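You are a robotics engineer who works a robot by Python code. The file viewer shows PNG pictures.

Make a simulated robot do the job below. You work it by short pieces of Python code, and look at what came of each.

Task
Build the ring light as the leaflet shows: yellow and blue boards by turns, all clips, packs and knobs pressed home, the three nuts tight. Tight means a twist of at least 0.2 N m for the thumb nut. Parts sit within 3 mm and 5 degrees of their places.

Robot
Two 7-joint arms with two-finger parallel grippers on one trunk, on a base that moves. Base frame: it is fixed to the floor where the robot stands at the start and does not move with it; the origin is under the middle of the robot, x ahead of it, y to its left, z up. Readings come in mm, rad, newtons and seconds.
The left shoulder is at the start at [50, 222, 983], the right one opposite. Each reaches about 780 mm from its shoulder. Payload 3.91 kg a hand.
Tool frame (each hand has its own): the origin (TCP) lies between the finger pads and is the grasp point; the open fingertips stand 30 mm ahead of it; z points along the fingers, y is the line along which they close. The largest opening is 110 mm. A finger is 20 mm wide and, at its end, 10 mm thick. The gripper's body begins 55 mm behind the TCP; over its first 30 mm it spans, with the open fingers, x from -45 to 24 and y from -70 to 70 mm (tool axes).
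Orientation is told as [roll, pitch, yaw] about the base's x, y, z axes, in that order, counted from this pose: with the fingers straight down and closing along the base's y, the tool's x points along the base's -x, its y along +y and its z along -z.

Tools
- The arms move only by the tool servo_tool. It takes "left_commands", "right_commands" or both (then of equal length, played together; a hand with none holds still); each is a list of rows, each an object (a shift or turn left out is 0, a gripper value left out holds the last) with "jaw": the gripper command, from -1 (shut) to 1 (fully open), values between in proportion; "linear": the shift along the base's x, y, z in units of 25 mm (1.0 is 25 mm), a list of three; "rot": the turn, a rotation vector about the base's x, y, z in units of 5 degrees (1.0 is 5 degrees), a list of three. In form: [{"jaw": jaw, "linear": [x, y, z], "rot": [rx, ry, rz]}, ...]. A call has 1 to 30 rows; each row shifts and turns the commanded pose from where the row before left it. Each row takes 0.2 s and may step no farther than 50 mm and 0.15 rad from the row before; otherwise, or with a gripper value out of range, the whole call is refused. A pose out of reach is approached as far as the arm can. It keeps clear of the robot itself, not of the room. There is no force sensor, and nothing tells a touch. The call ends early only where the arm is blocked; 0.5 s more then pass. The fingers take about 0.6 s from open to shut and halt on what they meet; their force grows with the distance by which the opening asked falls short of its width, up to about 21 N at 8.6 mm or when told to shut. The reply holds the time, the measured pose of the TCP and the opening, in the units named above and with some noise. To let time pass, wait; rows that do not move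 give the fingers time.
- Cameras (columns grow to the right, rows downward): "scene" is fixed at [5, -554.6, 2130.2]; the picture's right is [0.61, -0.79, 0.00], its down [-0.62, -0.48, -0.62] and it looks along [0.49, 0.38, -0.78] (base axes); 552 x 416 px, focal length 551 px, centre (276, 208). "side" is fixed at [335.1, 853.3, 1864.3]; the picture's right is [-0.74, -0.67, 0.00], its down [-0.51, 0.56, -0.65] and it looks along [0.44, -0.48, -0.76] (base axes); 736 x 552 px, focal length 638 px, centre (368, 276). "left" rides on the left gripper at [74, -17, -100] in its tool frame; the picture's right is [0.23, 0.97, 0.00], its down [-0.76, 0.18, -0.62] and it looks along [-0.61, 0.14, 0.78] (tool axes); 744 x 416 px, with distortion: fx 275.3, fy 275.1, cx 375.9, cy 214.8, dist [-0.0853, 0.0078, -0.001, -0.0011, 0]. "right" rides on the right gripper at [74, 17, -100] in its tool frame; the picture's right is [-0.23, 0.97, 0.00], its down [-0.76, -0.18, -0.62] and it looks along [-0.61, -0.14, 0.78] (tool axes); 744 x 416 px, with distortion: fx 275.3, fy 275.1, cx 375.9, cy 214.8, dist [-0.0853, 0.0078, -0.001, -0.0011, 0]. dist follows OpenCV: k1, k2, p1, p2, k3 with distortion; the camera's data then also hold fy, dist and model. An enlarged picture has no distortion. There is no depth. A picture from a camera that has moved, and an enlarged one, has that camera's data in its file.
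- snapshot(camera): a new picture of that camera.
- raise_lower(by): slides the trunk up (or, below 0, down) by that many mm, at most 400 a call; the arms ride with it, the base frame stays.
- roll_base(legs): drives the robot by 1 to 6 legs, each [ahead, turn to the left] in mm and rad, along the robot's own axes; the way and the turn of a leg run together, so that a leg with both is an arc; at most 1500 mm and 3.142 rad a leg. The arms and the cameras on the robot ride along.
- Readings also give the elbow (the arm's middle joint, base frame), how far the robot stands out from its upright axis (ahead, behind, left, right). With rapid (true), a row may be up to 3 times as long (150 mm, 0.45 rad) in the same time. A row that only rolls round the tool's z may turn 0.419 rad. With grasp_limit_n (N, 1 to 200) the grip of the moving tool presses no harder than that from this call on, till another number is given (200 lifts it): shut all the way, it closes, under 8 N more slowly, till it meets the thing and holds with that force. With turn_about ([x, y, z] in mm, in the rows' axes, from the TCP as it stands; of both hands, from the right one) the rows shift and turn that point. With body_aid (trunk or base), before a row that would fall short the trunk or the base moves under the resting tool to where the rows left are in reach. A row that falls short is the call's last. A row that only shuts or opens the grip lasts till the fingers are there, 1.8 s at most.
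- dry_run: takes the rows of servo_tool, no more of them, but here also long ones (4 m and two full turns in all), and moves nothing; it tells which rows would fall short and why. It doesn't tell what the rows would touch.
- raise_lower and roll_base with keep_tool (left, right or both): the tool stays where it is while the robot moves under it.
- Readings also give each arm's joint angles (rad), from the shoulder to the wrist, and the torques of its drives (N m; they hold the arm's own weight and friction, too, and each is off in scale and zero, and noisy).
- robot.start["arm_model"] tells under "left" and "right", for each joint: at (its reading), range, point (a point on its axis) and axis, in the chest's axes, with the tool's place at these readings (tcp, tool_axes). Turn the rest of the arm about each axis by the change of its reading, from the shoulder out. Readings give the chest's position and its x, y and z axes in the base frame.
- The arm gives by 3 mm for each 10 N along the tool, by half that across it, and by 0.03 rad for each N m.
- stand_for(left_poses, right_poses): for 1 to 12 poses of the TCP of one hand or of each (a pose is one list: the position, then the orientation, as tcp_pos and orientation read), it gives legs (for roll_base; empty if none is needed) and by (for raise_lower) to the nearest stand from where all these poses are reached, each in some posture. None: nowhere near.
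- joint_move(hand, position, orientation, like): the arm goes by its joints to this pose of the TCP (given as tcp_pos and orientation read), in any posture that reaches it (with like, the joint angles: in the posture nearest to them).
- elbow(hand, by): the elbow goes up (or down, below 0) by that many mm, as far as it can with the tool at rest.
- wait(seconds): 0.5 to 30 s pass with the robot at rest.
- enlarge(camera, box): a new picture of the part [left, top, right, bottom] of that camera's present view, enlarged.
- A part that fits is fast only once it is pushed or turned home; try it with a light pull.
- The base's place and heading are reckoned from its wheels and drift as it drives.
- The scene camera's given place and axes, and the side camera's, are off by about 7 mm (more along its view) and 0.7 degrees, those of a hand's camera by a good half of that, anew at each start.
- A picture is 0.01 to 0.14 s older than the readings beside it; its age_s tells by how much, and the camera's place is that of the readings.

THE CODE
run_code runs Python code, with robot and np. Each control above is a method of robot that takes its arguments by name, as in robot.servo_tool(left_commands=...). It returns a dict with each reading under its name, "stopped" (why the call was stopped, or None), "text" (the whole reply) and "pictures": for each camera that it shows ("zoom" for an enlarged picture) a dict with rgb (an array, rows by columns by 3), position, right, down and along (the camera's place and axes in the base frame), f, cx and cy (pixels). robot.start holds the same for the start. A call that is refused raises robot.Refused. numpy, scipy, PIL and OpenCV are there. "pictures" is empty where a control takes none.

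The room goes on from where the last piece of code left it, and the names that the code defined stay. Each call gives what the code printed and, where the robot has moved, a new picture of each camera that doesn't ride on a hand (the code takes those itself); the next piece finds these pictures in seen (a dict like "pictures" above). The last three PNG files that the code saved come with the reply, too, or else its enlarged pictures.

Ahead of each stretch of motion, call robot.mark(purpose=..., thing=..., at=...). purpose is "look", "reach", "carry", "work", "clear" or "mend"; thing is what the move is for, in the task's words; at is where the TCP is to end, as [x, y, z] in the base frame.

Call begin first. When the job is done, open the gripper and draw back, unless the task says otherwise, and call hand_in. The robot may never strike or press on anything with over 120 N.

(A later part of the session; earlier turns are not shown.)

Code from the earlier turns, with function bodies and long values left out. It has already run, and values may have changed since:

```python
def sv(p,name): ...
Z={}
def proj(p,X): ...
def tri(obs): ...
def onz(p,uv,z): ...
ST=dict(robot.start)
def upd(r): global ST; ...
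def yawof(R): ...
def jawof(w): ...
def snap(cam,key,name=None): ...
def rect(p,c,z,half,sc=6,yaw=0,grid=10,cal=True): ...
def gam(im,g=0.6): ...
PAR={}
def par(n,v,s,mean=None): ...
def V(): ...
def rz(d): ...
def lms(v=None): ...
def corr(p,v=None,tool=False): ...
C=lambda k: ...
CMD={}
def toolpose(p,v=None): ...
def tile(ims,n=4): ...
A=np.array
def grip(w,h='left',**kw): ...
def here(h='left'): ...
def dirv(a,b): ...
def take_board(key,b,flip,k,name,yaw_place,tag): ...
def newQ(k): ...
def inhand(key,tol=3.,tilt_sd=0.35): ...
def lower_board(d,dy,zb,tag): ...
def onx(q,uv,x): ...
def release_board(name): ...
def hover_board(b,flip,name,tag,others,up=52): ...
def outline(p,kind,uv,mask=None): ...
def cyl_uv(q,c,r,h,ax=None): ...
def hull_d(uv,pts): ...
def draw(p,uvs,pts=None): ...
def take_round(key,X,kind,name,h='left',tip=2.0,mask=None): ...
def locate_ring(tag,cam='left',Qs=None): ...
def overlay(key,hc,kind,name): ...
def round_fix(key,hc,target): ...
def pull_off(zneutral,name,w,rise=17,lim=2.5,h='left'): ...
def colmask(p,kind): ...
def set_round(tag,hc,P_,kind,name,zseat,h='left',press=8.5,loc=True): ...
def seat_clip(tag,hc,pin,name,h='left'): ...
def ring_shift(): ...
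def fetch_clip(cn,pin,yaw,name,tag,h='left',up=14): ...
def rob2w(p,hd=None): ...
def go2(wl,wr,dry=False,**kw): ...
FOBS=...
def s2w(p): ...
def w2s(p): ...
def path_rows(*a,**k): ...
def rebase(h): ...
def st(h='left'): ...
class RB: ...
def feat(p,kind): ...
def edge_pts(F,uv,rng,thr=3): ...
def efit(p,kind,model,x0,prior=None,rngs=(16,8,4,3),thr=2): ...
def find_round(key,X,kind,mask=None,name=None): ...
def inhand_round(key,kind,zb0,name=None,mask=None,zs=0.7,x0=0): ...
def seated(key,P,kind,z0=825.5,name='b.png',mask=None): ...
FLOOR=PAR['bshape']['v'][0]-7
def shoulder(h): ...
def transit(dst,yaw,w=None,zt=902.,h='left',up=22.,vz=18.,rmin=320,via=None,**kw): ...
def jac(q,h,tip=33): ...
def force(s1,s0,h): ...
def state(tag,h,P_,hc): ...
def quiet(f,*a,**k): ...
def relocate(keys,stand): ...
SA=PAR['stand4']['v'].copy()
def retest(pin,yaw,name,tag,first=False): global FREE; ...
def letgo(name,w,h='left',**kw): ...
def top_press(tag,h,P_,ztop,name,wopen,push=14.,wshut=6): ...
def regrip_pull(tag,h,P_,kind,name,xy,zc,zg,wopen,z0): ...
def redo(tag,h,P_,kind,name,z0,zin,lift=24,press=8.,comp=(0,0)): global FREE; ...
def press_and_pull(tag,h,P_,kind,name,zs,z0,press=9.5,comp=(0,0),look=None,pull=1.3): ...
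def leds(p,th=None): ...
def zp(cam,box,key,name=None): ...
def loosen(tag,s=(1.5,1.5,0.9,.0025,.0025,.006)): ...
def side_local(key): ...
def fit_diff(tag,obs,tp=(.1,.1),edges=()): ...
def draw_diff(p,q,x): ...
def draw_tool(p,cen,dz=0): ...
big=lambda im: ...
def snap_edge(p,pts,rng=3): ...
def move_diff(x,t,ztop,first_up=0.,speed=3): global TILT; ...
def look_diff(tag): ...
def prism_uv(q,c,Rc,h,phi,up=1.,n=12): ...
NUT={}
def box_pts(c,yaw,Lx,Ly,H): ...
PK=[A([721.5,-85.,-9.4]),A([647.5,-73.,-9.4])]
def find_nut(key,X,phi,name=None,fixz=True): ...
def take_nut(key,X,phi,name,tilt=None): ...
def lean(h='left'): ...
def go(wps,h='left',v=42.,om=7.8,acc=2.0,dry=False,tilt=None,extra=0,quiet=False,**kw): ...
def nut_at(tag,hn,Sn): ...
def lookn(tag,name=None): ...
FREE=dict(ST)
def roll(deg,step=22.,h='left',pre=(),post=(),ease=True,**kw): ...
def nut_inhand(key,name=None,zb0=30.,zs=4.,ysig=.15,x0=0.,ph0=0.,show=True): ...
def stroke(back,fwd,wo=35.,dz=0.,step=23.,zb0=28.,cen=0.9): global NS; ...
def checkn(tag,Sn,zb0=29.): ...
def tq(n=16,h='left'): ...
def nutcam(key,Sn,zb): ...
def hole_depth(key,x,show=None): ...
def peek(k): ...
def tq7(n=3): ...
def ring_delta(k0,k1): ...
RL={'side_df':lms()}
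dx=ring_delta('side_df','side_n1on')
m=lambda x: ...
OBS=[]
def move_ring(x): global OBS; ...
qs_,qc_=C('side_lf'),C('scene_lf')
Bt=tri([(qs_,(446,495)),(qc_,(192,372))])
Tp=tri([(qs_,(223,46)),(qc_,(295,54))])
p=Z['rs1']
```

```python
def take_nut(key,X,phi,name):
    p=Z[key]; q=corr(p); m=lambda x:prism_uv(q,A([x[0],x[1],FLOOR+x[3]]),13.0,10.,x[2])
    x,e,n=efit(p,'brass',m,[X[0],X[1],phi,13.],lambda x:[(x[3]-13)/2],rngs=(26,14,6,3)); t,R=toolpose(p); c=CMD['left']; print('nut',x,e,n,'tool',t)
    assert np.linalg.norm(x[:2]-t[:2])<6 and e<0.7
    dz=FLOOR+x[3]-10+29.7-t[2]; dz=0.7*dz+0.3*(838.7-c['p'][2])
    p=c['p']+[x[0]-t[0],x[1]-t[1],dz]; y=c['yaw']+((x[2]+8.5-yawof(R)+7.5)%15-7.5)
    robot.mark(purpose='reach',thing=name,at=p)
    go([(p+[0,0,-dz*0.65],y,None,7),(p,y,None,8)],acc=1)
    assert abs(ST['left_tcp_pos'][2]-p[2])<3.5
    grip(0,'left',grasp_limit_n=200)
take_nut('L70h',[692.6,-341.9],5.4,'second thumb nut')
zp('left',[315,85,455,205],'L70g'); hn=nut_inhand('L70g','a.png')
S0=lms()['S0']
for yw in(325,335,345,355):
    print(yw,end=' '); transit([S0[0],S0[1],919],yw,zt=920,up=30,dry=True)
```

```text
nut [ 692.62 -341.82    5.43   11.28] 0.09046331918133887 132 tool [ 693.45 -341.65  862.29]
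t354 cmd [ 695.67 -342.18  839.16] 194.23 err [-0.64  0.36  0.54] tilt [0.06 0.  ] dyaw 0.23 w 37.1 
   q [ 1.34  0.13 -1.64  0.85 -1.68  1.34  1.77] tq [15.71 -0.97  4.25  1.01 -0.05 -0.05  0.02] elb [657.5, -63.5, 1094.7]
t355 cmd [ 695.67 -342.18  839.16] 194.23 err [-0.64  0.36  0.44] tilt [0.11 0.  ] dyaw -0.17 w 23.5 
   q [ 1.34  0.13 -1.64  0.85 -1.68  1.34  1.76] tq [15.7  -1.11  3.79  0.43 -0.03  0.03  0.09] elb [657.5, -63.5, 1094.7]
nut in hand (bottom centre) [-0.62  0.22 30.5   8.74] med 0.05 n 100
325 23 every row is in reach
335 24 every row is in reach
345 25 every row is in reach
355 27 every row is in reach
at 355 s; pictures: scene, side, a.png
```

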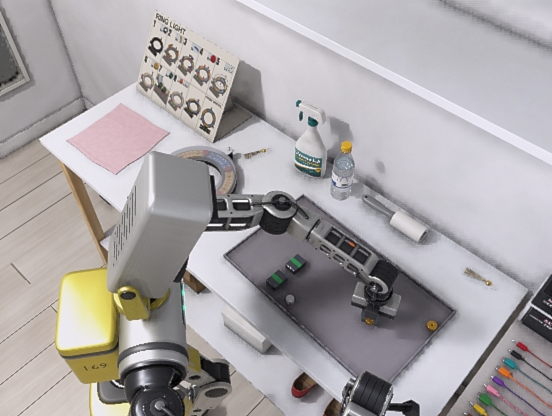

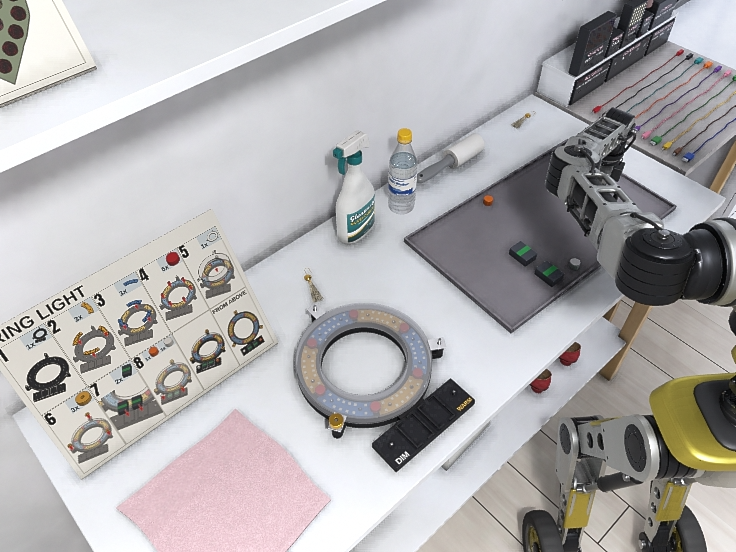

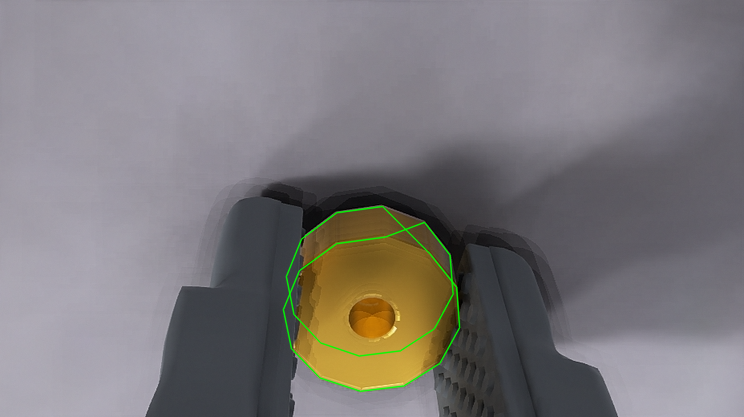

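```python
p,y=here()
go([([p[0],p[1],920],y,None),([S0[0],S0[1],920],338,None),([S0[0],S0[1],868],338,None),([S0[0],S0[1],868],180,None),([S0[0],S0[1],868],15,None)],dry=True,om=20,v=45)
robot.mark(purpose='carry',thing='second thumb nut',at=[S0[0],S0[1],876.])
transit([S0[0],S0[1],919],338,zt=920,up=34)
DIFF=True
locate_ring('L71'); loosen('L71'); zp('left',[315,85,455,205],'L71a','a.png'); sv(Z['L71']['rgb'],'b.png')
hn=nut_inhand('L71a'); nut_at('L71',hn,'S0'); print(proj(C('L71a'),lms()['S0']))
```

```text
38 every row is in reach
t360 cmd [941.72 339.39 919.6 ] 338.00 err [ 0.13 -1.04  1.4 ] tilt [0.11 0.29] dyaw -0.35 w 23.5 
   q [ 1.29  1.58 -1.53  0.86 -1.41  1.39  2.79] tq [ 3.7   3.53  3.76 -0.8   0.04 -0.06  0.05] elb [659.2, 324.3, 1161.0]
L71q0 14 found 12 matched; mean offset [ 0.79 -0.32]
L71q5 3 found 3 matched; mean offset [ 0.97 -0.47]
view corr [-0.62  0.3  -0.06] [ 0.03  0.04 -0.16]
view corr [-0.67  0.37 -0.09] [ 0.02  0.02 -0.18]
nut in hand (bottom centre) [-0.47  0.15 30.29  8.14] med 0.05 n 103
L71 tool [941.96 339.42 920.7 ] nut bottom [942.39 339.52 890.41] to stud tip [ -0.67  -0.13 -38.83] tilt [0.2  0.21]
[[362.39 181.34]]
at 361 s; pictures: scene, side, a.png, b.png
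```

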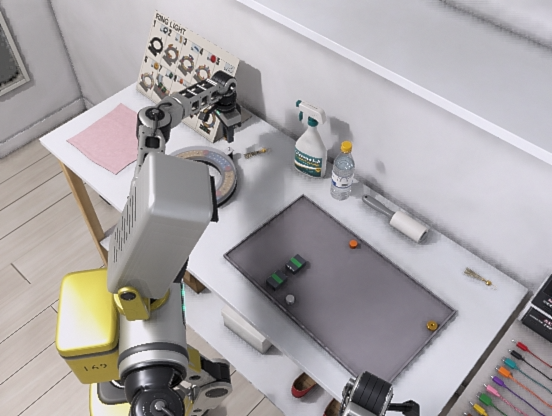

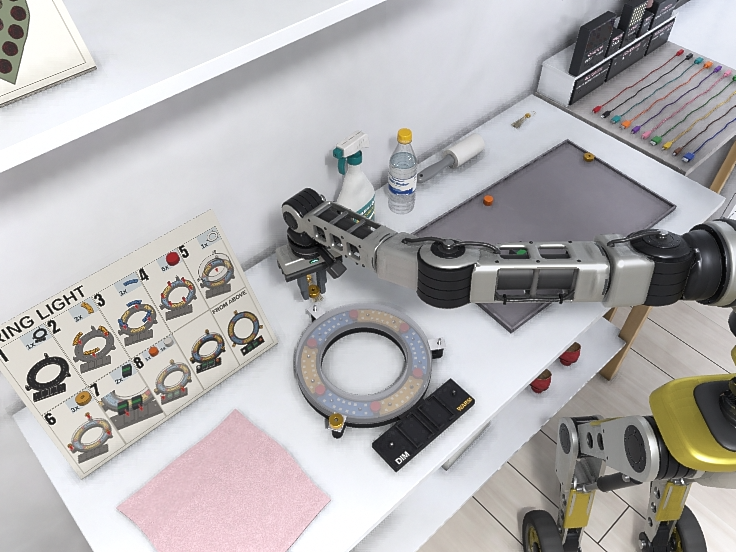

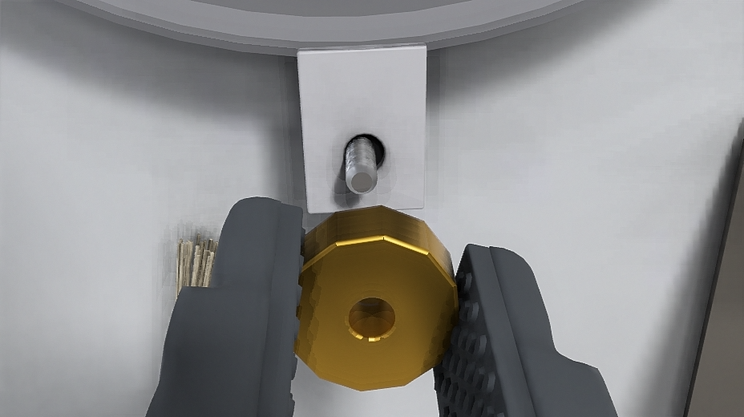

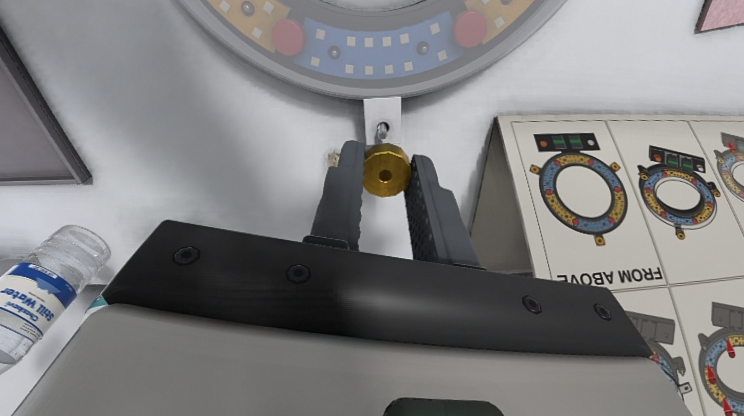

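```python
def set_nut(tag0,tag,Sn,hn,dyaw=0.):
    global FREE
    t,R,d=nut_at(tag0,hn,Sn); p,y=here(); tgt=p+d+[0,0,6.8]
    go([([tgt[0],tgt[1],tgt[2]+12],y+dyaw*.8,None,8),(tgt,y+dyaw,None,5)],acc=1,extra=1)
    lookn(tag); hn=nut_inhand(tag+'a'); t,R,d=nut_at(tag,hn,Sn); FREE=dict(ST)
    assert np.linalg.norm(d[:2])<2 and -9.5<d[2]<-4.5
    p,y=here(); dd=d*[1,1,0]*(0.8 if np.linalg.norm(d[:2])>0.4 else 0)
    go([(p+dd+[0,0,-1.5],y,None,2),(p+dd+[0,0,d[2]-5.5-3.2],y,None,2.5)],acc=1,extra=1)
    lookn(tag+'s','a.png'); hn=nut_inhand(tag+'sa'); nut_at(tag+'s',hn,Sn); peek(tag+'p'); return hn
hn=set_nut('L71','L72','S0',hn,dyaw=5)
```

```text
L71 tool [941.96 339.42 920.7 ] nut bottom [942.39 339.52 890.41] to stud tip [ -0.67  -0.13 -38.83] tilt [0.2  0.21]
t362 cmd [941.05 339.26 887.57] 343.00 err [0.6  1.09 1.23] tilt [-0.06 -0.11] dyaw -0.14 w 23.5 
   q [ 1.2   1.55 -1.59  0.81 -1.3   1.28  2.84] tq [ 3.98  4.75  3.44 -1.31  0.04  0.    0.01] elb [666.1, 321.4, 1155.2]
nut in hand (bottom centre) [-0.57  0.2  30.44  8.07] med 0.05 n 103
L72 tool [942.28 339.72 887.48] nut bottom [942.95 339.66 857.04] to stud tip [-1.23 -0.27 -5.46] tilt [-0.09 -0.17]
t364 cmd [940.06 339.04 873.41] 343.00 err [ 1.79 -0.79  3.19] tilt [-0.06 -0.29] dyaw -0.14 w 23.5 
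   q [ 1.17  1.54 -1.61  0.81 -1.26  1.24  2.83] tq [ 2.47  4.73  1.85 -0.6   0.03  0.89  0.1 ] elb [666.7, 316.0, 1151.4]
nut in hand (bottom centre) [-0.62  0.22 30.48  7.94] med 0.11 n 102
L72s tool [941.68 339.26 875.96] nut bottom [942.51 339.2  845.48] to stud tip [-0.79  0.19  6.1 ] tilt [-0.04 -0.37]
L72p yaw 343.0000000000001 nut [-0.61  0.19 30.36  8.37] depth [4.95 0.45] w 23.5 tq7 0.1 F [-4.   0.  -3.2]
at 364 s; pictures: scene, side, a.png
```

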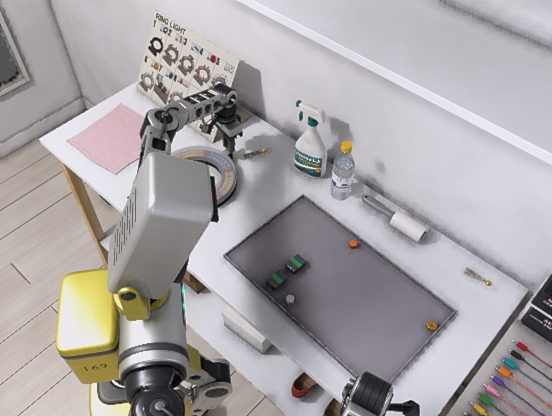

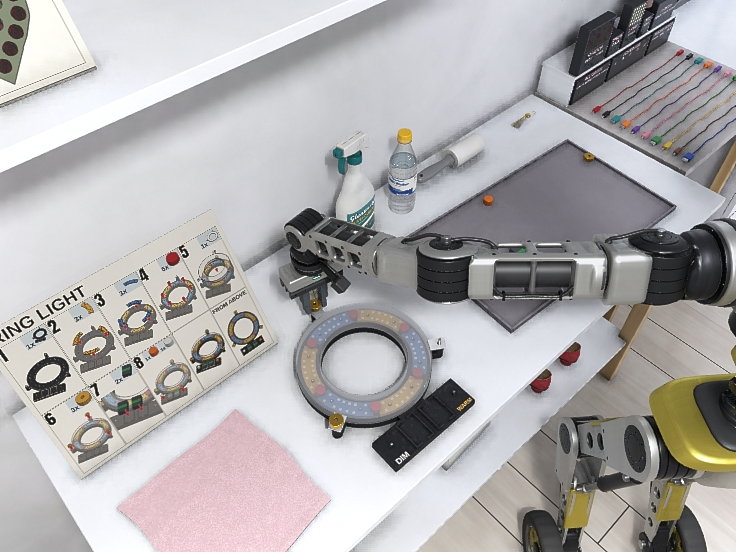

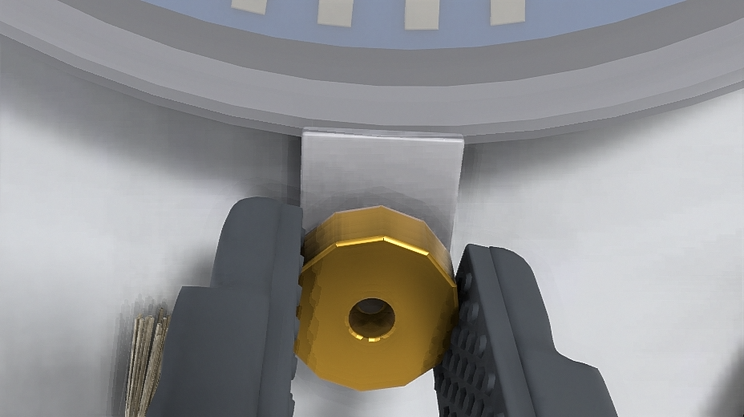

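```python
def stroke(back,fwd,k,wo=35.,step=23.,cen=2.0):
    roll(back,step,pre=[{'jaw':jawof(wo)}]); x=peek(k+'o'); R=toolpose(Z[k+'o'])[1]; d=R@A([x[0],x[1]-0.2,0]); d[2]=0
    assert np.linalg.norm(d)<4.5 and 26<x[2]<33,x
    pre=[{'jaw':-1.0}]
    if np.linalg.norm(d)>cen: d*=0.8; pre=[{'linear':[float(v) for v in rz(-SA[2])@d/25]}]+pre; CMD['left']['p']=CMD['left']['p']+d; print('centred by',d)
    CMD['left']['w']=0; roll(-fwd,step,pre=pre); x=peek(k); return hole_depth(k,x)[0]
p,y=here(); robot.mark(purpose='work',thing='second thumb nut',at=[p[0],p[1],872.2])
CMD['left']['p']=p+[0,0,-1.2]; roll(-328,20,pre=[{'linear':[0,0,-1.2/25]}]); x=peek('m1'); st()
dep=hole_depth('m1',x)[0]; assert dep<4.4 and ST['left_grip_width']<23.9
for i in(2,3):
    d2=stroke(315,315,f'm{i}'); assert d2<dep-0.55 and ST['left_grip_width']<23.9; dep=d2
sv(Z['m3']['rgb'],'a.png')
```

```text
m1 yaw 15.000000000000114 nut [-0.65  0.22 30.14  7.92] depth [4.2 0.6] w 23.5 tq7 -0.03 F [-3.7  0.9  1.6]
t368 cmd [940.06 339.04 872.21] 15.00 err [2.29 0.51 3.09] tilt [-0.23 -0.11] dyaw 0.12 w 23.5 
   q [ 0.93  1.53 -1.35  0.8  -1.28  1.25 -2.88] tq [ 1.92  7.74  2.04 -1.04  0.01  0.73 -0.03] elb [665.2, 316.9, 1149.2]
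m2o yaw 330.0000000000001 nut [-1.33  0.59 27.11 -7.82] depth [4.3  0.59] w 35.4 tq7 0.05 F [-1.   1.1  8.2]
m2 yaw 15.000000000000114 nut [-3.29  0.8  31.69 -7.59] depth [2.4  0.69] w 23.2 tq7 -0.01 F [ 1.1  3.3 12.5]
m3o yaw 330.0000000000001 nut [-0.93  0.28 28.99  7.52] depth [3.3 0.7] w 35.2 tq7 -0.07 F [-0.5  0.9 10.1]
m3 yaw 15.000000000000114 nut [-1.07  0.2  28.87  7.48] depth [2.45 0.76] w 23.5 tq7 -0.05 F [ 0.1  3.9 12.6]
Traceback (most recent call last):
  File "code158", line 11, in <module>
    d2=stroke(315,315,f'm{i}'); assert d2<dep-0.55 and ST['left_grip_width']<23.9; dep=d2
                                       ^^^^^^^^^^^^^^^^^^^^^^^^^^^^^^^^^^^^^^^^^^
AssertionError
at 383 s; pictures: scene, side, 1201_zoom.png, 1203_zoom.png, 1205_zoom.png
```

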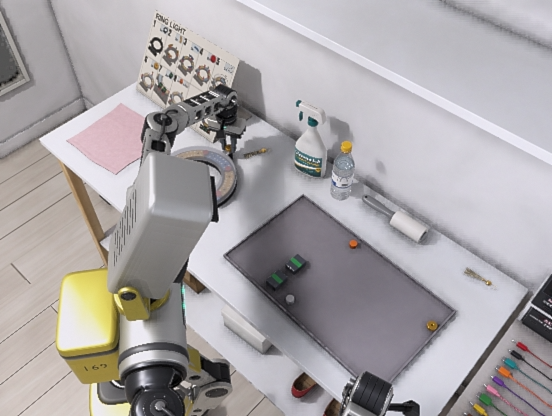

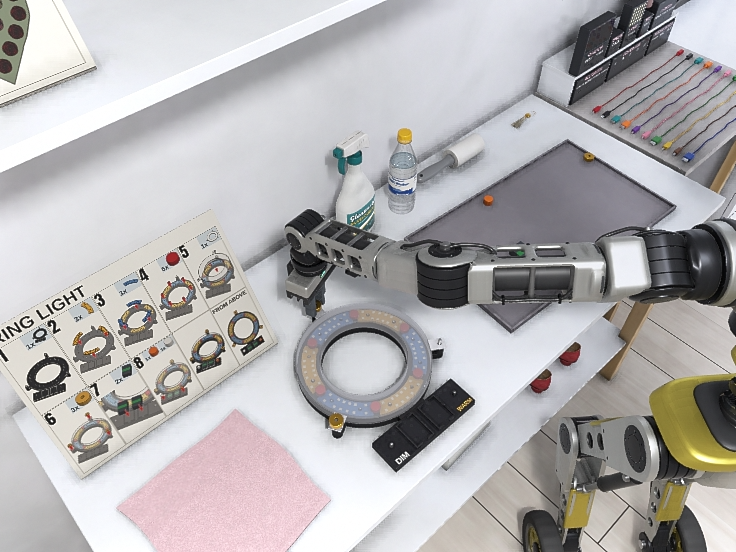

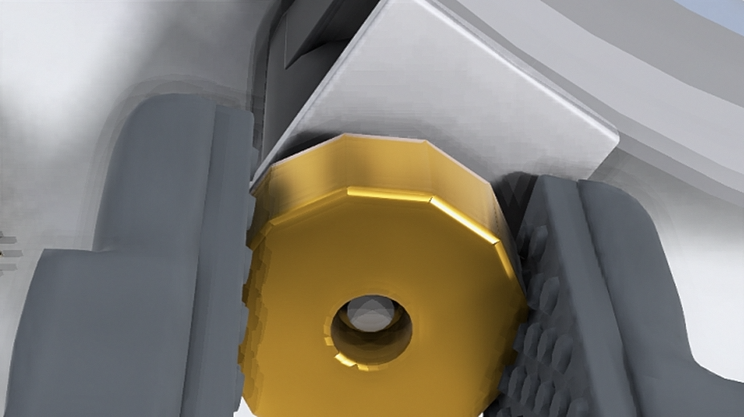

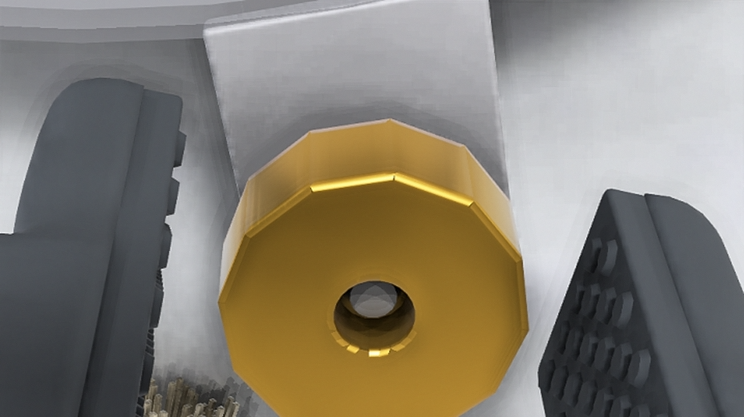

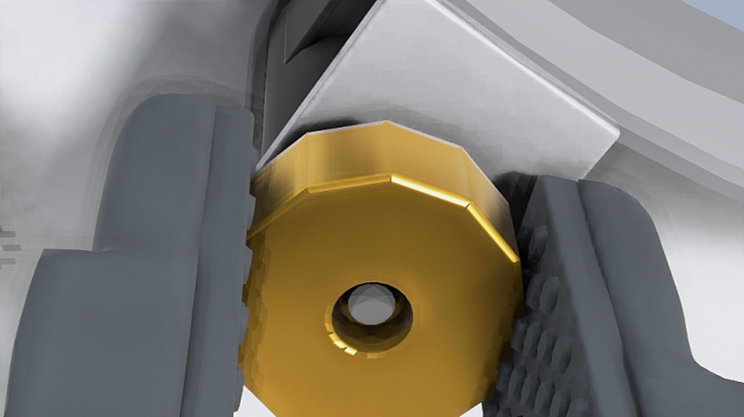

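```python
def peek(k):
    zp('left',[340,128,430,206],k); x=nut_inhand(k,zb0=29.5,zs=2,show=False,ysig=3.); print(k,'yaw %.0f'%CMD['left']['yaw'],'nut',x.round(2),'depth',np.round(hole_depth(k,x),2),'w',ST['left_grip_width'],'tq7',ST['left_joint torques'][6],'dyaw %.2f'%((np.degrees(ST['left_orientation'][2])+SA[2]-CMD['left']['yaw']+180)%360-180)); return x
d4=stroke(315,315,'m4'); assert 1.2<d4<1.95 and ST['left_grip_width']<23.9
d5=stroke(315,195,'m5'); sv(Z['m5']['rgb'],'a.png')
```

```text
m4o yaw 330 nut [-1.49 -0.1  29.66 -7.27] depth [2.25 0.71] w 35.6 tq7 0.05 dyaw 0.26
m4 yaw 15 nut [-1.74  0.18 30.09 -7.49] depth [1.6  0.64] w 23.4 tq7 0.02 dyaw -0.34
m5o yaw 330 nut [-2.06  0.71 30.5   7.39] depth [1.55 0.6 ] w 35.6 tq7 0.06 dyaw -0.03
centred by [ 1.63 -0.47  0.  ]
m5 yaw 135 nut [-1.18  0.25 31.22  5.56] depth [1.   0.46] w 23.6 tq7 -0.43 dyaw 0.44
at 398 s; pictures: scene, side, a.png
```

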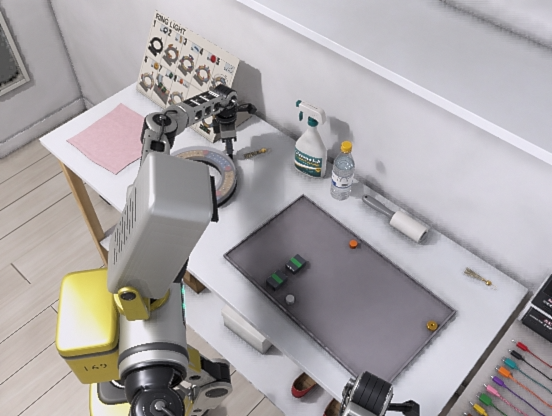

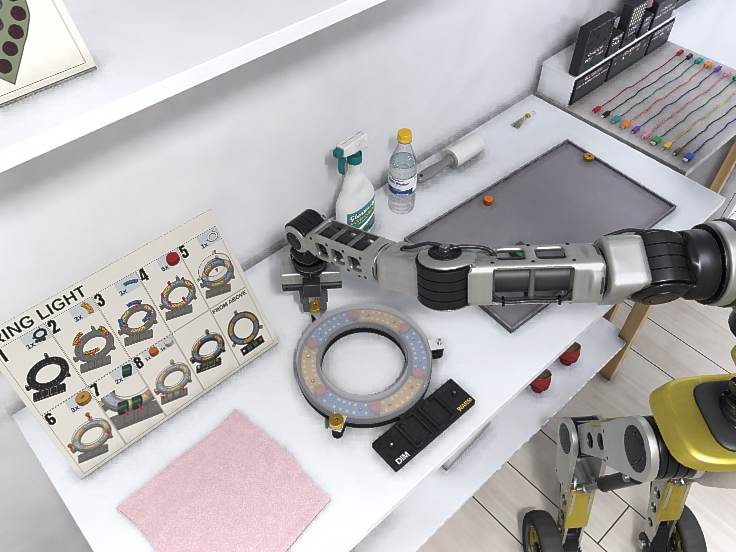

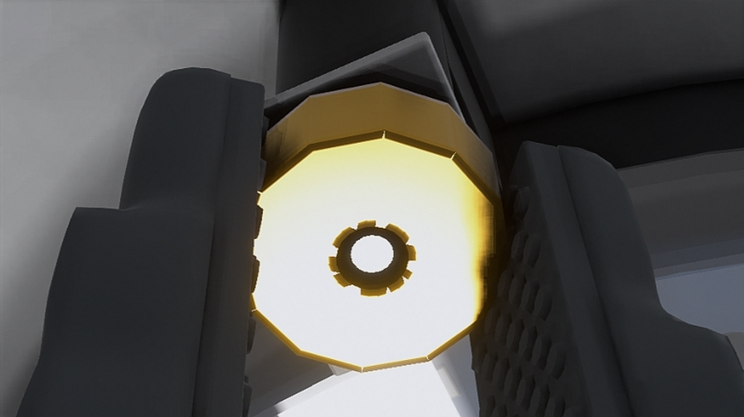

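```python
roll(-10,step=5,ease=False); x=peek('m6'); print(tq7(1)); zp('side',[275,290,495,480],'side_n2t')
```

```text
m6 yaw 125 nut [-1.51  0.19 31.13 -1.75] depth [0.95 0.43] w 24.3 tq7 -0.28 dyaw 0.47
[-0.28]
at 399 s; pictures: scene, side, 1217_zoom.png, 1218_zoom.png
```

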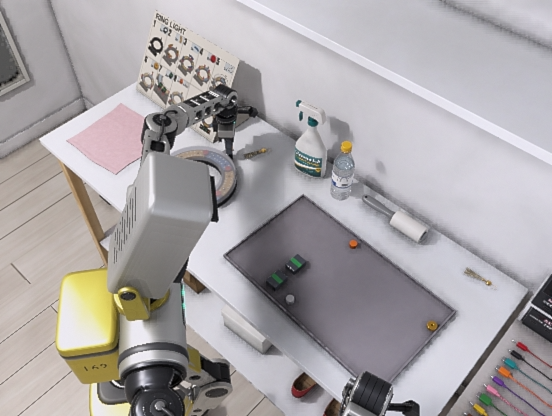

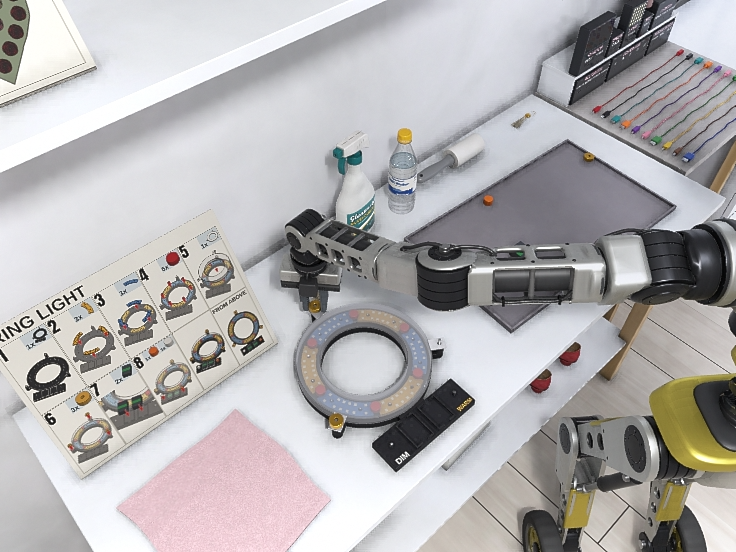

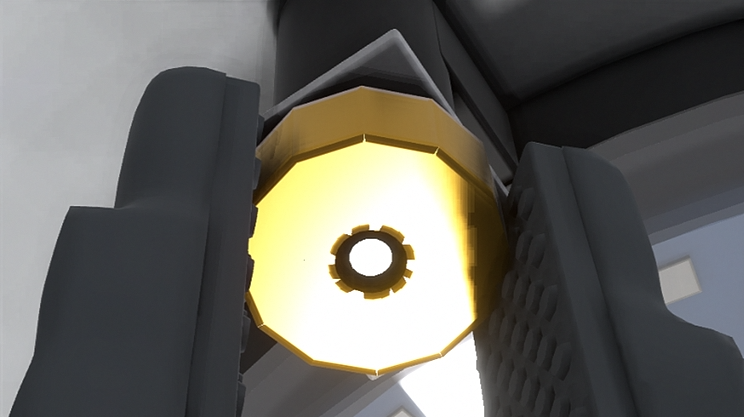

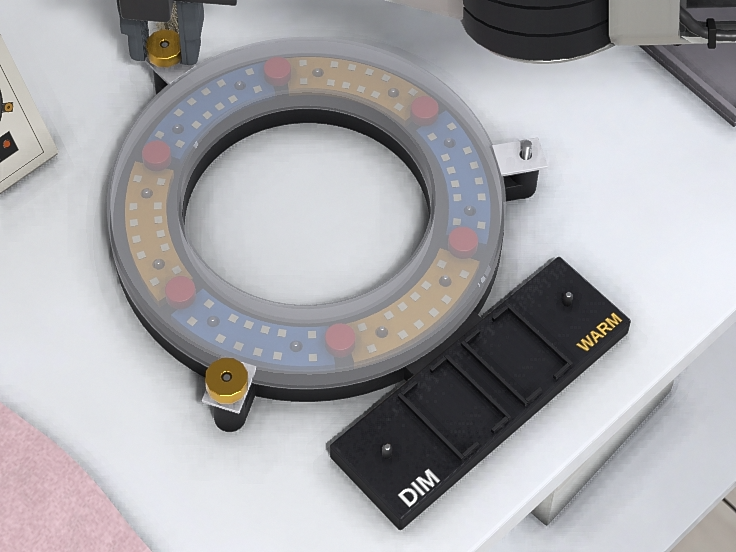

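```python
dx=ring_delta('side_n1on','side_n2t') if 'side_n1on' in RL else None
move_ring(dx); RL['side_n2t']=L=lms(); r_=PAR['ring']['v']
BAY=lambda s:A([*PAR['ring']['v'][:2],0])+rz(PAR['ring']['v'][2])@[-166.5,s*26.5,0]
print({k:v for k,v in ST.items() if 'stand' in k or 'out' in k or 'robot' in k}, SA)
p,y=here()
for n,X,z,yw in(('S2',L['S2'],872,200),('bayL',BAY(1),850,173),('bayR',BAY(-1),850,173),('kD',L['kD'],845,200),('kW',L['kW'],845,200),('pk1',PK[1],840,171),('wh',PAR['wh']['v'],839,180),('or',PAR['or']['v'],839,180)):
    print(n,np.round(X[:2]),end=' '); go([([p[0],p[1],910],y,None),([760,200,910],170,None),([X[0],X[1],910],yw,None),([X[0],X[1],z-8],yw,None)],dry=True)
def ori(yaw): return [0.,0.,float(np.radians(((yaw-SA[2])+180)%360-180))]
print(robot.stand_for(left_poses=[list(map(float,w2s(A([779,-480,838.]))))+ori(170)])['text'])
```

```text
ring moved [-0.2  -0.13 -0.05] 20 res 0.15654601071116758
{'robot x, y, heading': [246.6, -0.1, -0.77], 'stands out': [523.0, 293.0, 785.0, 525.0], "left joints allow a turn about the tool's z of": [1.92, -3.84], "right joints allow a turn about the tool's z of": [2.094, -3.84]} [-0.62  0.45  0.11]
S2 [705. 240.] 14 every row is in reach
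bayL [633. 405.] 17 every row is in reach
bayR [626. 353.] 16 every row is in reach
kD [644. 456.] 18 every row is in reach
kW [624. 301.] 15 every row is in reach
pk1 [648. -73.] 18 every row is in reach
wh [ 621. -136.] 20 every row is in reach
or [ 879. -178.] 20 every row is in reach
legs: [[0.0, -0.983], [270.4, 0.0], [0.0, 0.721]]
by: -100.0
at 399 s; pictures: scene, side
```

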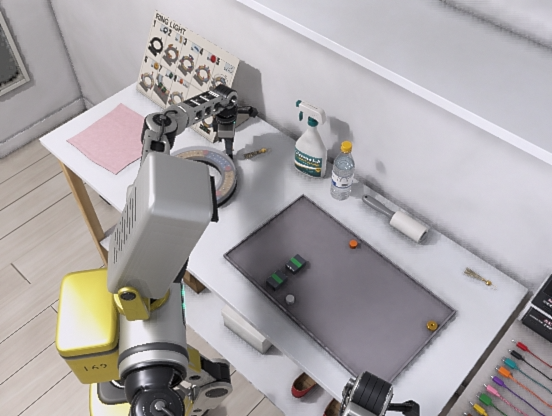

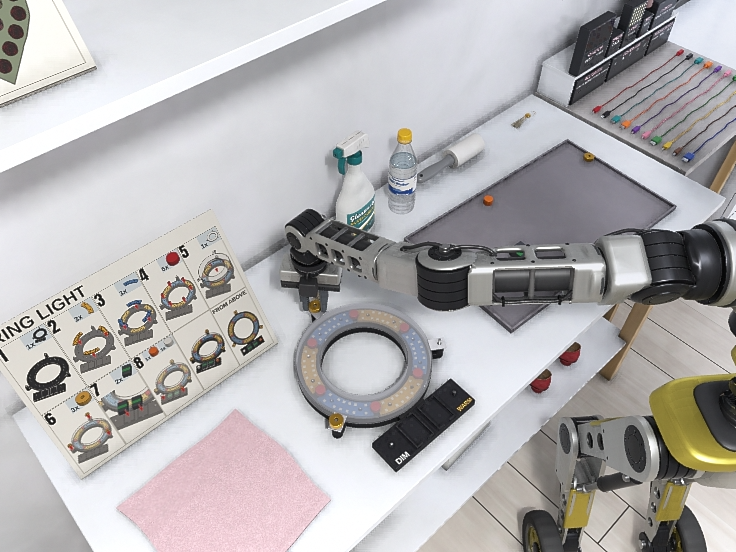

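```python
letgo('second thumb nut',37)
robot.mark(purpose='reach',thing='third thumb nut',at=[779.,-481.,839.])
transit([843,84,912],262,zt=912,up=24)
sv(tile([rect(Z['R3_n3'],[781.9,-482.3],FLOOR+9.84,8,sc=25,grid=0),rect(Z['L70h'],[692.57,-341.86],FLOOR+11.14,8,sc=25,grid=0),rect(Z['scene_n3'],NUT['scene_n3'][:2],FLOOR+9.62,8,sc=25,grid=0),rect(Z['scene_n2'],NUT['scene_n2'][:2],FLOOR+9.76,8,sc=25,grid=0)],2),'a.png')
```

```text
t404 cmd [843.  84. 912.] 262.00 err [1.33 0.17 1.7 ] tilt [0.   0.29] dyaw 0.07 w 37.2 
   q [ 0.39  1.45 -0.48  1.73 -1.7   1.5   2.42] tq [ 6.66  8.74  5.65  0.98 -0.15  0.15  0.03] elb [670.7, 312.9, 1127.7]
at 404 s; pictures: scene, side, a.png
```

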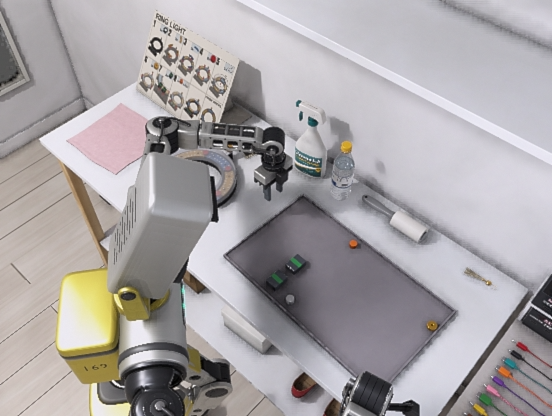

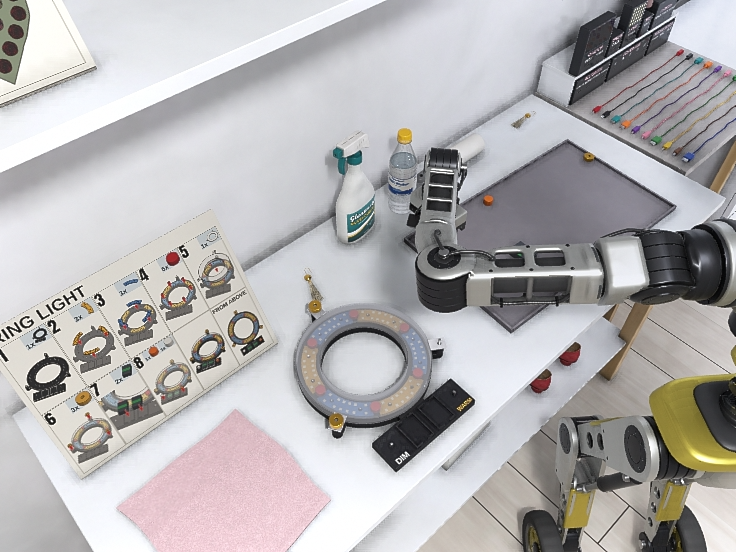

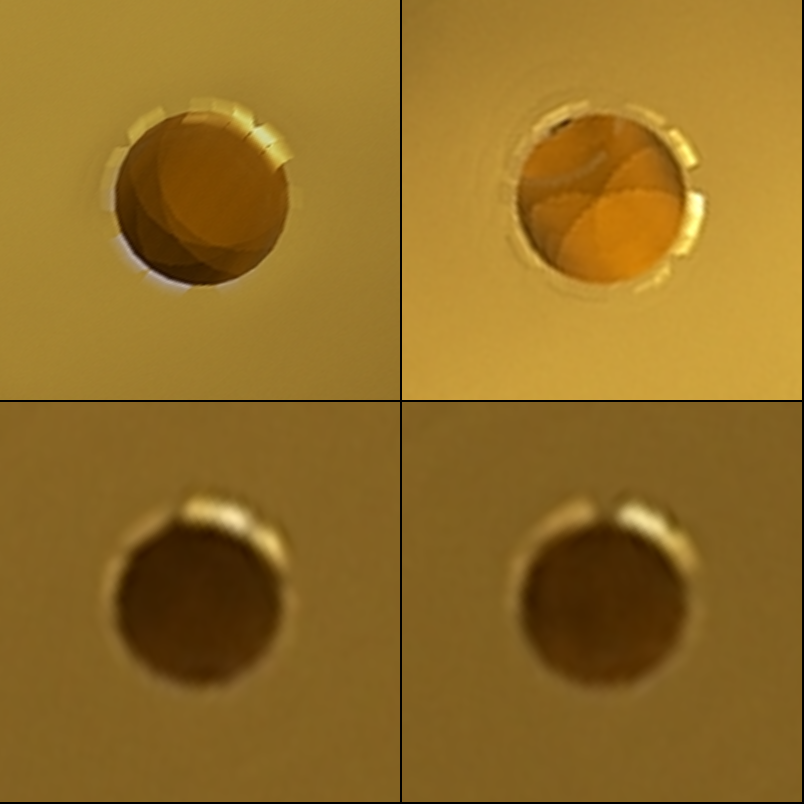

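```python
zp('left',[0,0,744,416],'pre_turn')
r=upd(robot.roll_base(legs=[[0,-0.733]])); print(r['stopped'],r['text'][:400])
STAND=5; par('stand5',[0,0,0],[2,2,2.5]); PAR['stand5']['v']=A(SA,float).copy()
DIFF=False; s=snap('left','L73','a.png'); print(toolpose(s)[0],yawof(toolpose(s)[1]),proj(corr(s),A([780,-481,820.])),proj(corr(s),PAR['or']['v']),proj(corr(s),PAR['wh']['v']))
```

```text
None time_s: 406.4
left_tcp_pos: [743.6, -340.3, 913.4]
left_orientation: [-0.003, 0.002, -2.457]
left_grip_width: 37.2
left_joint angles: [0.384, 1.449, -0.485, 1.73, -1.7, 1.496, 2.419]
left_joint torques: [6.76, 8.54, 5.52, 0.47, 0.0, 0.11, 0.03]
left_elbow: [770.8, -55.5, 1128.0]
right_tcp_pos: [21.3, -434.3, 1002.1]
right_orientation: [0.001, -0.004, 1.689]
right_grip_width: 59.0
right_joint angle
[ 742.34 -339.42  912.64] -140.7251340219265 [[507.89 220.13]] [[  461.51 -1296.26]] [[27.43  0.81]]
at 406 s; pictures: scene, side, a.png
```

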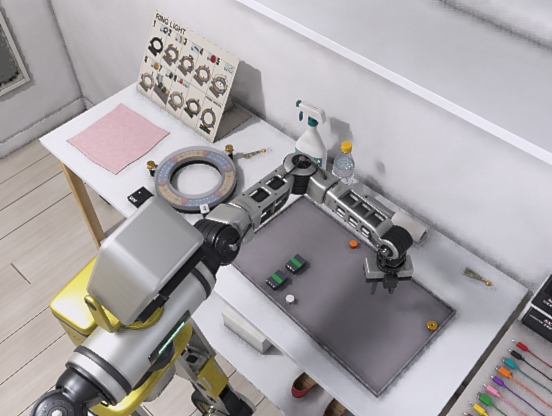

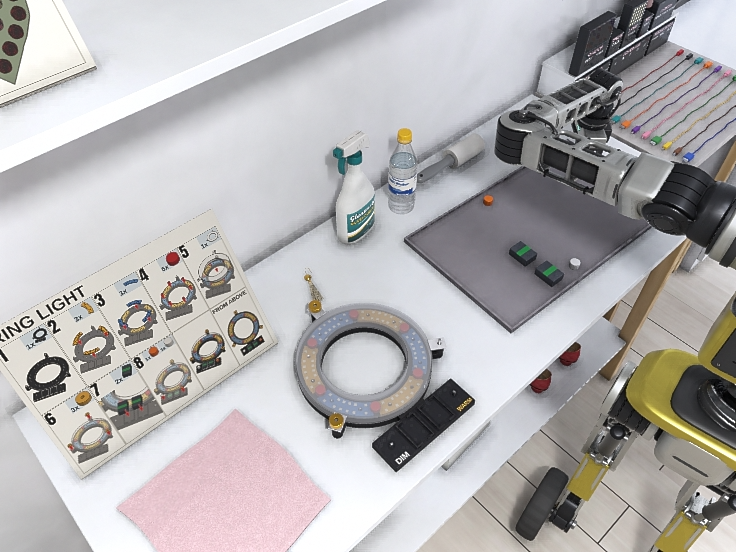

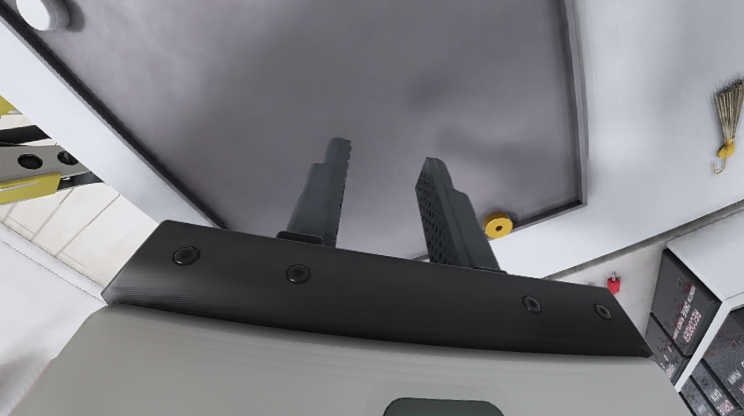

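```python
zp('left',[478,204,526,248],'L73n'); p=Z['L73n']; q=corr(p); X0=onz(corr(Z['L73']),(499,228),819.5); print(X0)
m=lambda x:prism_uv(q,A([x[0],x[1],819.5]),13.0,10.,x[2]); x,e,n=efit(p,'brass',m,[X0[0],X0[1],8.8],None,rngs=(16,8,4,3)); print(x,e,n)
N3=A([778.5,-481.,819.5]); o=A([249,0]); a0=np.arctan2(*(x[:2]-o)[::-1]); a1=np.arctan2(*(N3[:2]-o)[::-1]); dth=np.degrees(a1-a0)
v=PAR['stand5']['v']; v[2]+=dth; res=N3[:2]-(rz(dth)[:2,:2]@(x[:2]-o)+o); v[:2]+=res; SA=v.copy(); print(SA,res)
tl=lean(); rebase('left'); CMD['left']['w']=37; print(CMD['left'],np.degrees(tl))
p,y=here(); print(np.linalg.norm(N3[:2]-shoulder('left')[:2]))
go([([N3[0],N3[1],880],257.2,None),([N3[0],N3[1],836],257.2,None)],dry=True)
```

```text
[ 769.59 -485.58  819.5 ]
[ 769.35 -486.27    7.7 ] 0.5695482047570017 88
[ 1.72 -1.67  0.92] [ 2.34 -2.12]
{'p': array([ 750.7 , -334.02,  913.4 ]), 'yaw': np.float64(220.14061917461459), 'w': 37} [-0.21 -0.02 -0.  ]
539.2732740690793
8 every row is in reach
at 406 s; pictures: scene, side, 1238_zoom.png
```

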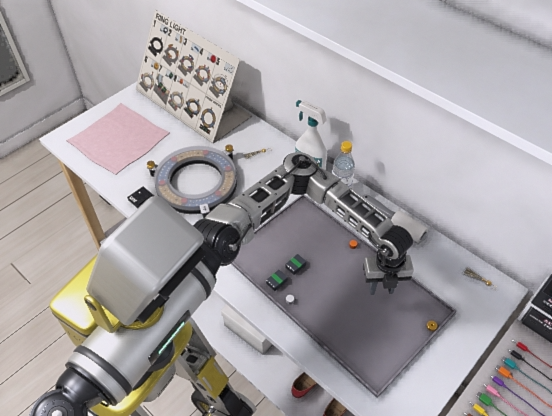

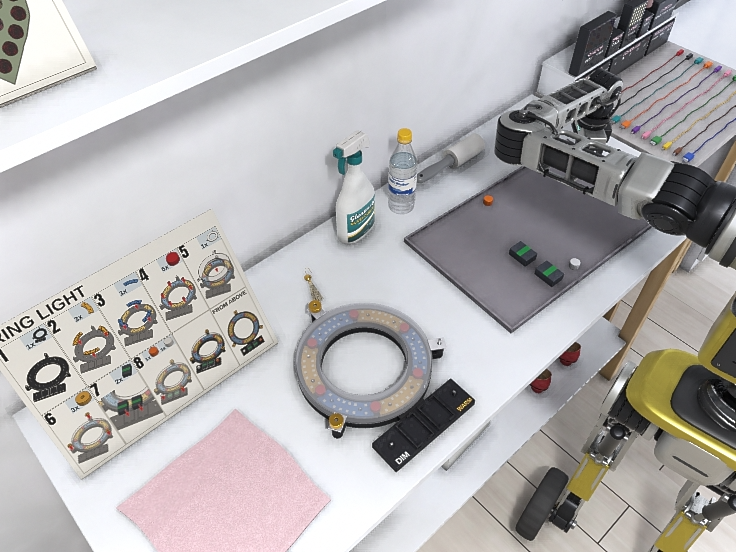

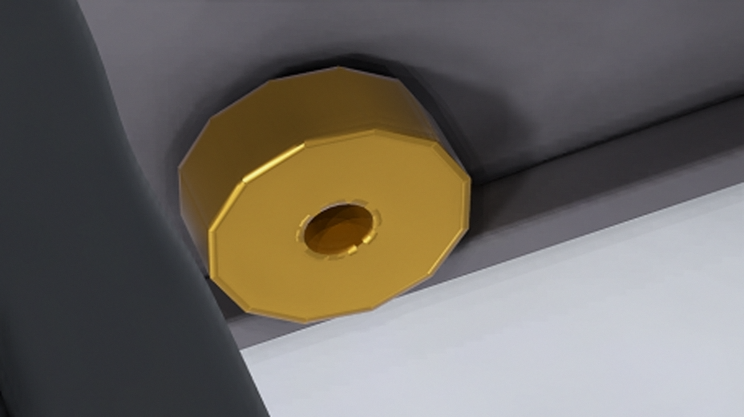

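```python
robot.mark(purpose='reach',thing='third thumb nut',at=[N3[0],N3[1],839.])
go([([N3[0]-3,N3[1]+14,885],255,None),([N3[0],N3[1],864],257.2,None,14)],acc=1.6,extra=1)
zp('left',[315,85,455,205],'L74h','b.png')
take_nut('L74h',N3,8.8,'third thumb nut')
zp('left',[315,85,455,205],'L74g'); hn=nut_inhand('L74g','a.png')
```

```text
t408 cmd [ 778.5 -481.   864. ] 257.20 err [ 0.07 -1.09 -0.7 ] tilt [-0.34  0.34] dyaw -0.22 w 37.2 
   q [ 0.96  0.8  -0.64  0.83 -2.18  1.62  2.67] tq [12.34  4.84  3.22  3.24 -0.03 -0.06  0.01] elb [687.9, -211.7, 1053.3]
nut [ 778.31 -482.4     8.9    11.59] 0.05706315359350356 131 tool [ 777.17 -483.41  861.57]
t410 cmd [ 779.64 -479.99  839.89] 257.64 err [-0.5  -0.6  -0.69] tilt [ 0.   -0.17] dyaw -0.26 w 37.2 
   q [ 0.93  0.78 -0.64  0.8  -2.18  1.56  2.67] tq [12.18  4.76  3.    3.39  0.01 -0.01  0.03] elb [686.8, -211.7, 1043.8]
t410 cmd [ 779.64 -479.99  839.89] 257.64 err [-0.5  -0.6  -0.89] tilt [-0.06  0.  ] dyaw 0.26 w 24.9 
   q [ 0.93  0.78 -0.64  0.8  -2.18  1.56  2.68] tq [12.37  4.65  2.92  2.86 -0.05  0.05 -0.04] elb [686.8, -211.7, 1043.8]
nut in hand (bottom centre) [-0.06  0.15 30.79  8.88] med 0.04 n 114
at 410 s; pictures: scene, side, b.png, a.png
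```

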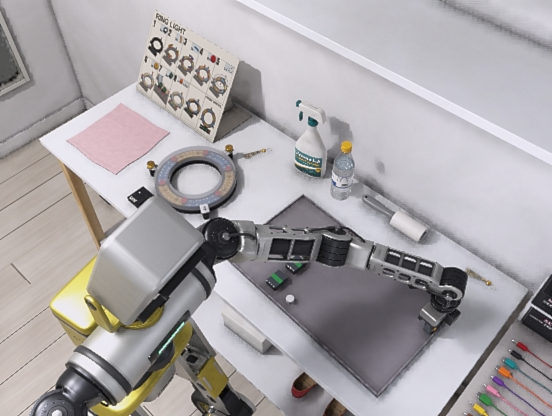

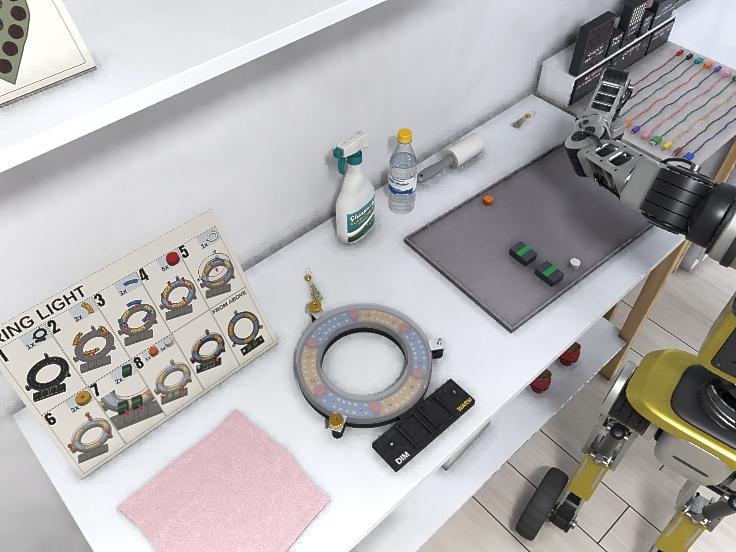

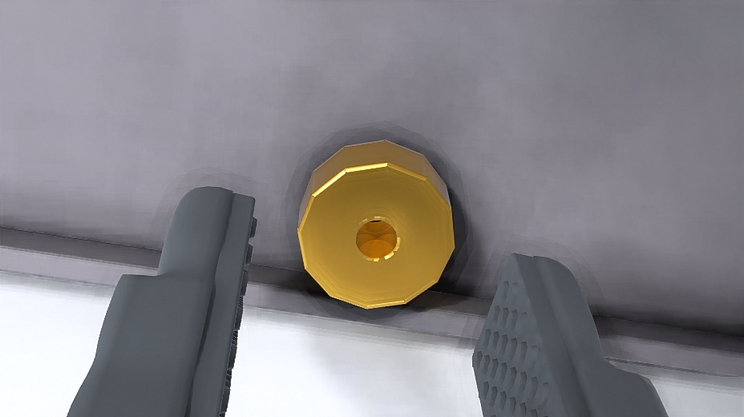

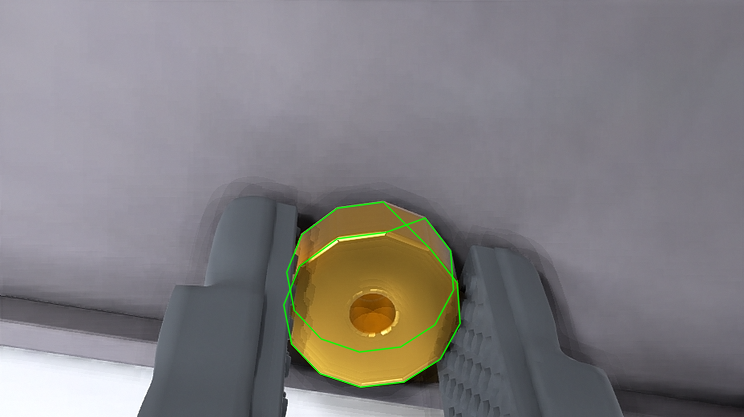

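```python
S2=lms()['S2']; robot.mark(purpose='carry',thing='third thumb nut',at=[S2[0],S2[1],876.])
o=A([249,0,0.]); pre=rz(-42)@(S2*[1,1,0]-o)+o; print(pre)
transit([pre[0],pre[1],920],258,zt=920,up=30,rmin=280)
r=upd(robot.roll_base(legs=[[0,0.733]])); print(r['stopped'],ST['robot x, y, heading'])
STAND=6; par('stand6',[0,0,0],[3,3,2.5]); PAR['stand6']['v']=A(SA,float).copy()
DIFF=True; s=snap('left','L75','a.png'); zp('left',[315,85,455,205],'L75a','b.png'); hn=nut_inhand('L75a'); print(toolpose(s)[0],ST['left_joint angles'],ST['left_grip_width'])
```

```text
[ 748.37 -126.62    0.  ]
t414 cmd [ 748.37 -126.62  920.  ] 258.00 err [-0.68 -0.22  0.9 ] tilt [-0.06  0.17] dyaw -0.16 w 24.9 
   q [-0.84  0.7   1.11  2.23 -1.97  1.94  2.71] tq [-1.97  5.39  4.47  2.48  0.04  0.12  0.06] elb [666.6, 126.3, 1015.3]
None [250.5, 2.4, -0.78]
nut in hand (bottom centre) [-0.49  0.21 31.11  8.66] med 0.04 n 112
[703.83 238.98 919.57] [-0.836, 0.703, 1.108, 2.232, -1.976, 1.943, 2.71] 24.9
at 417 s; pictures: scene, side, a.png, b.png
```

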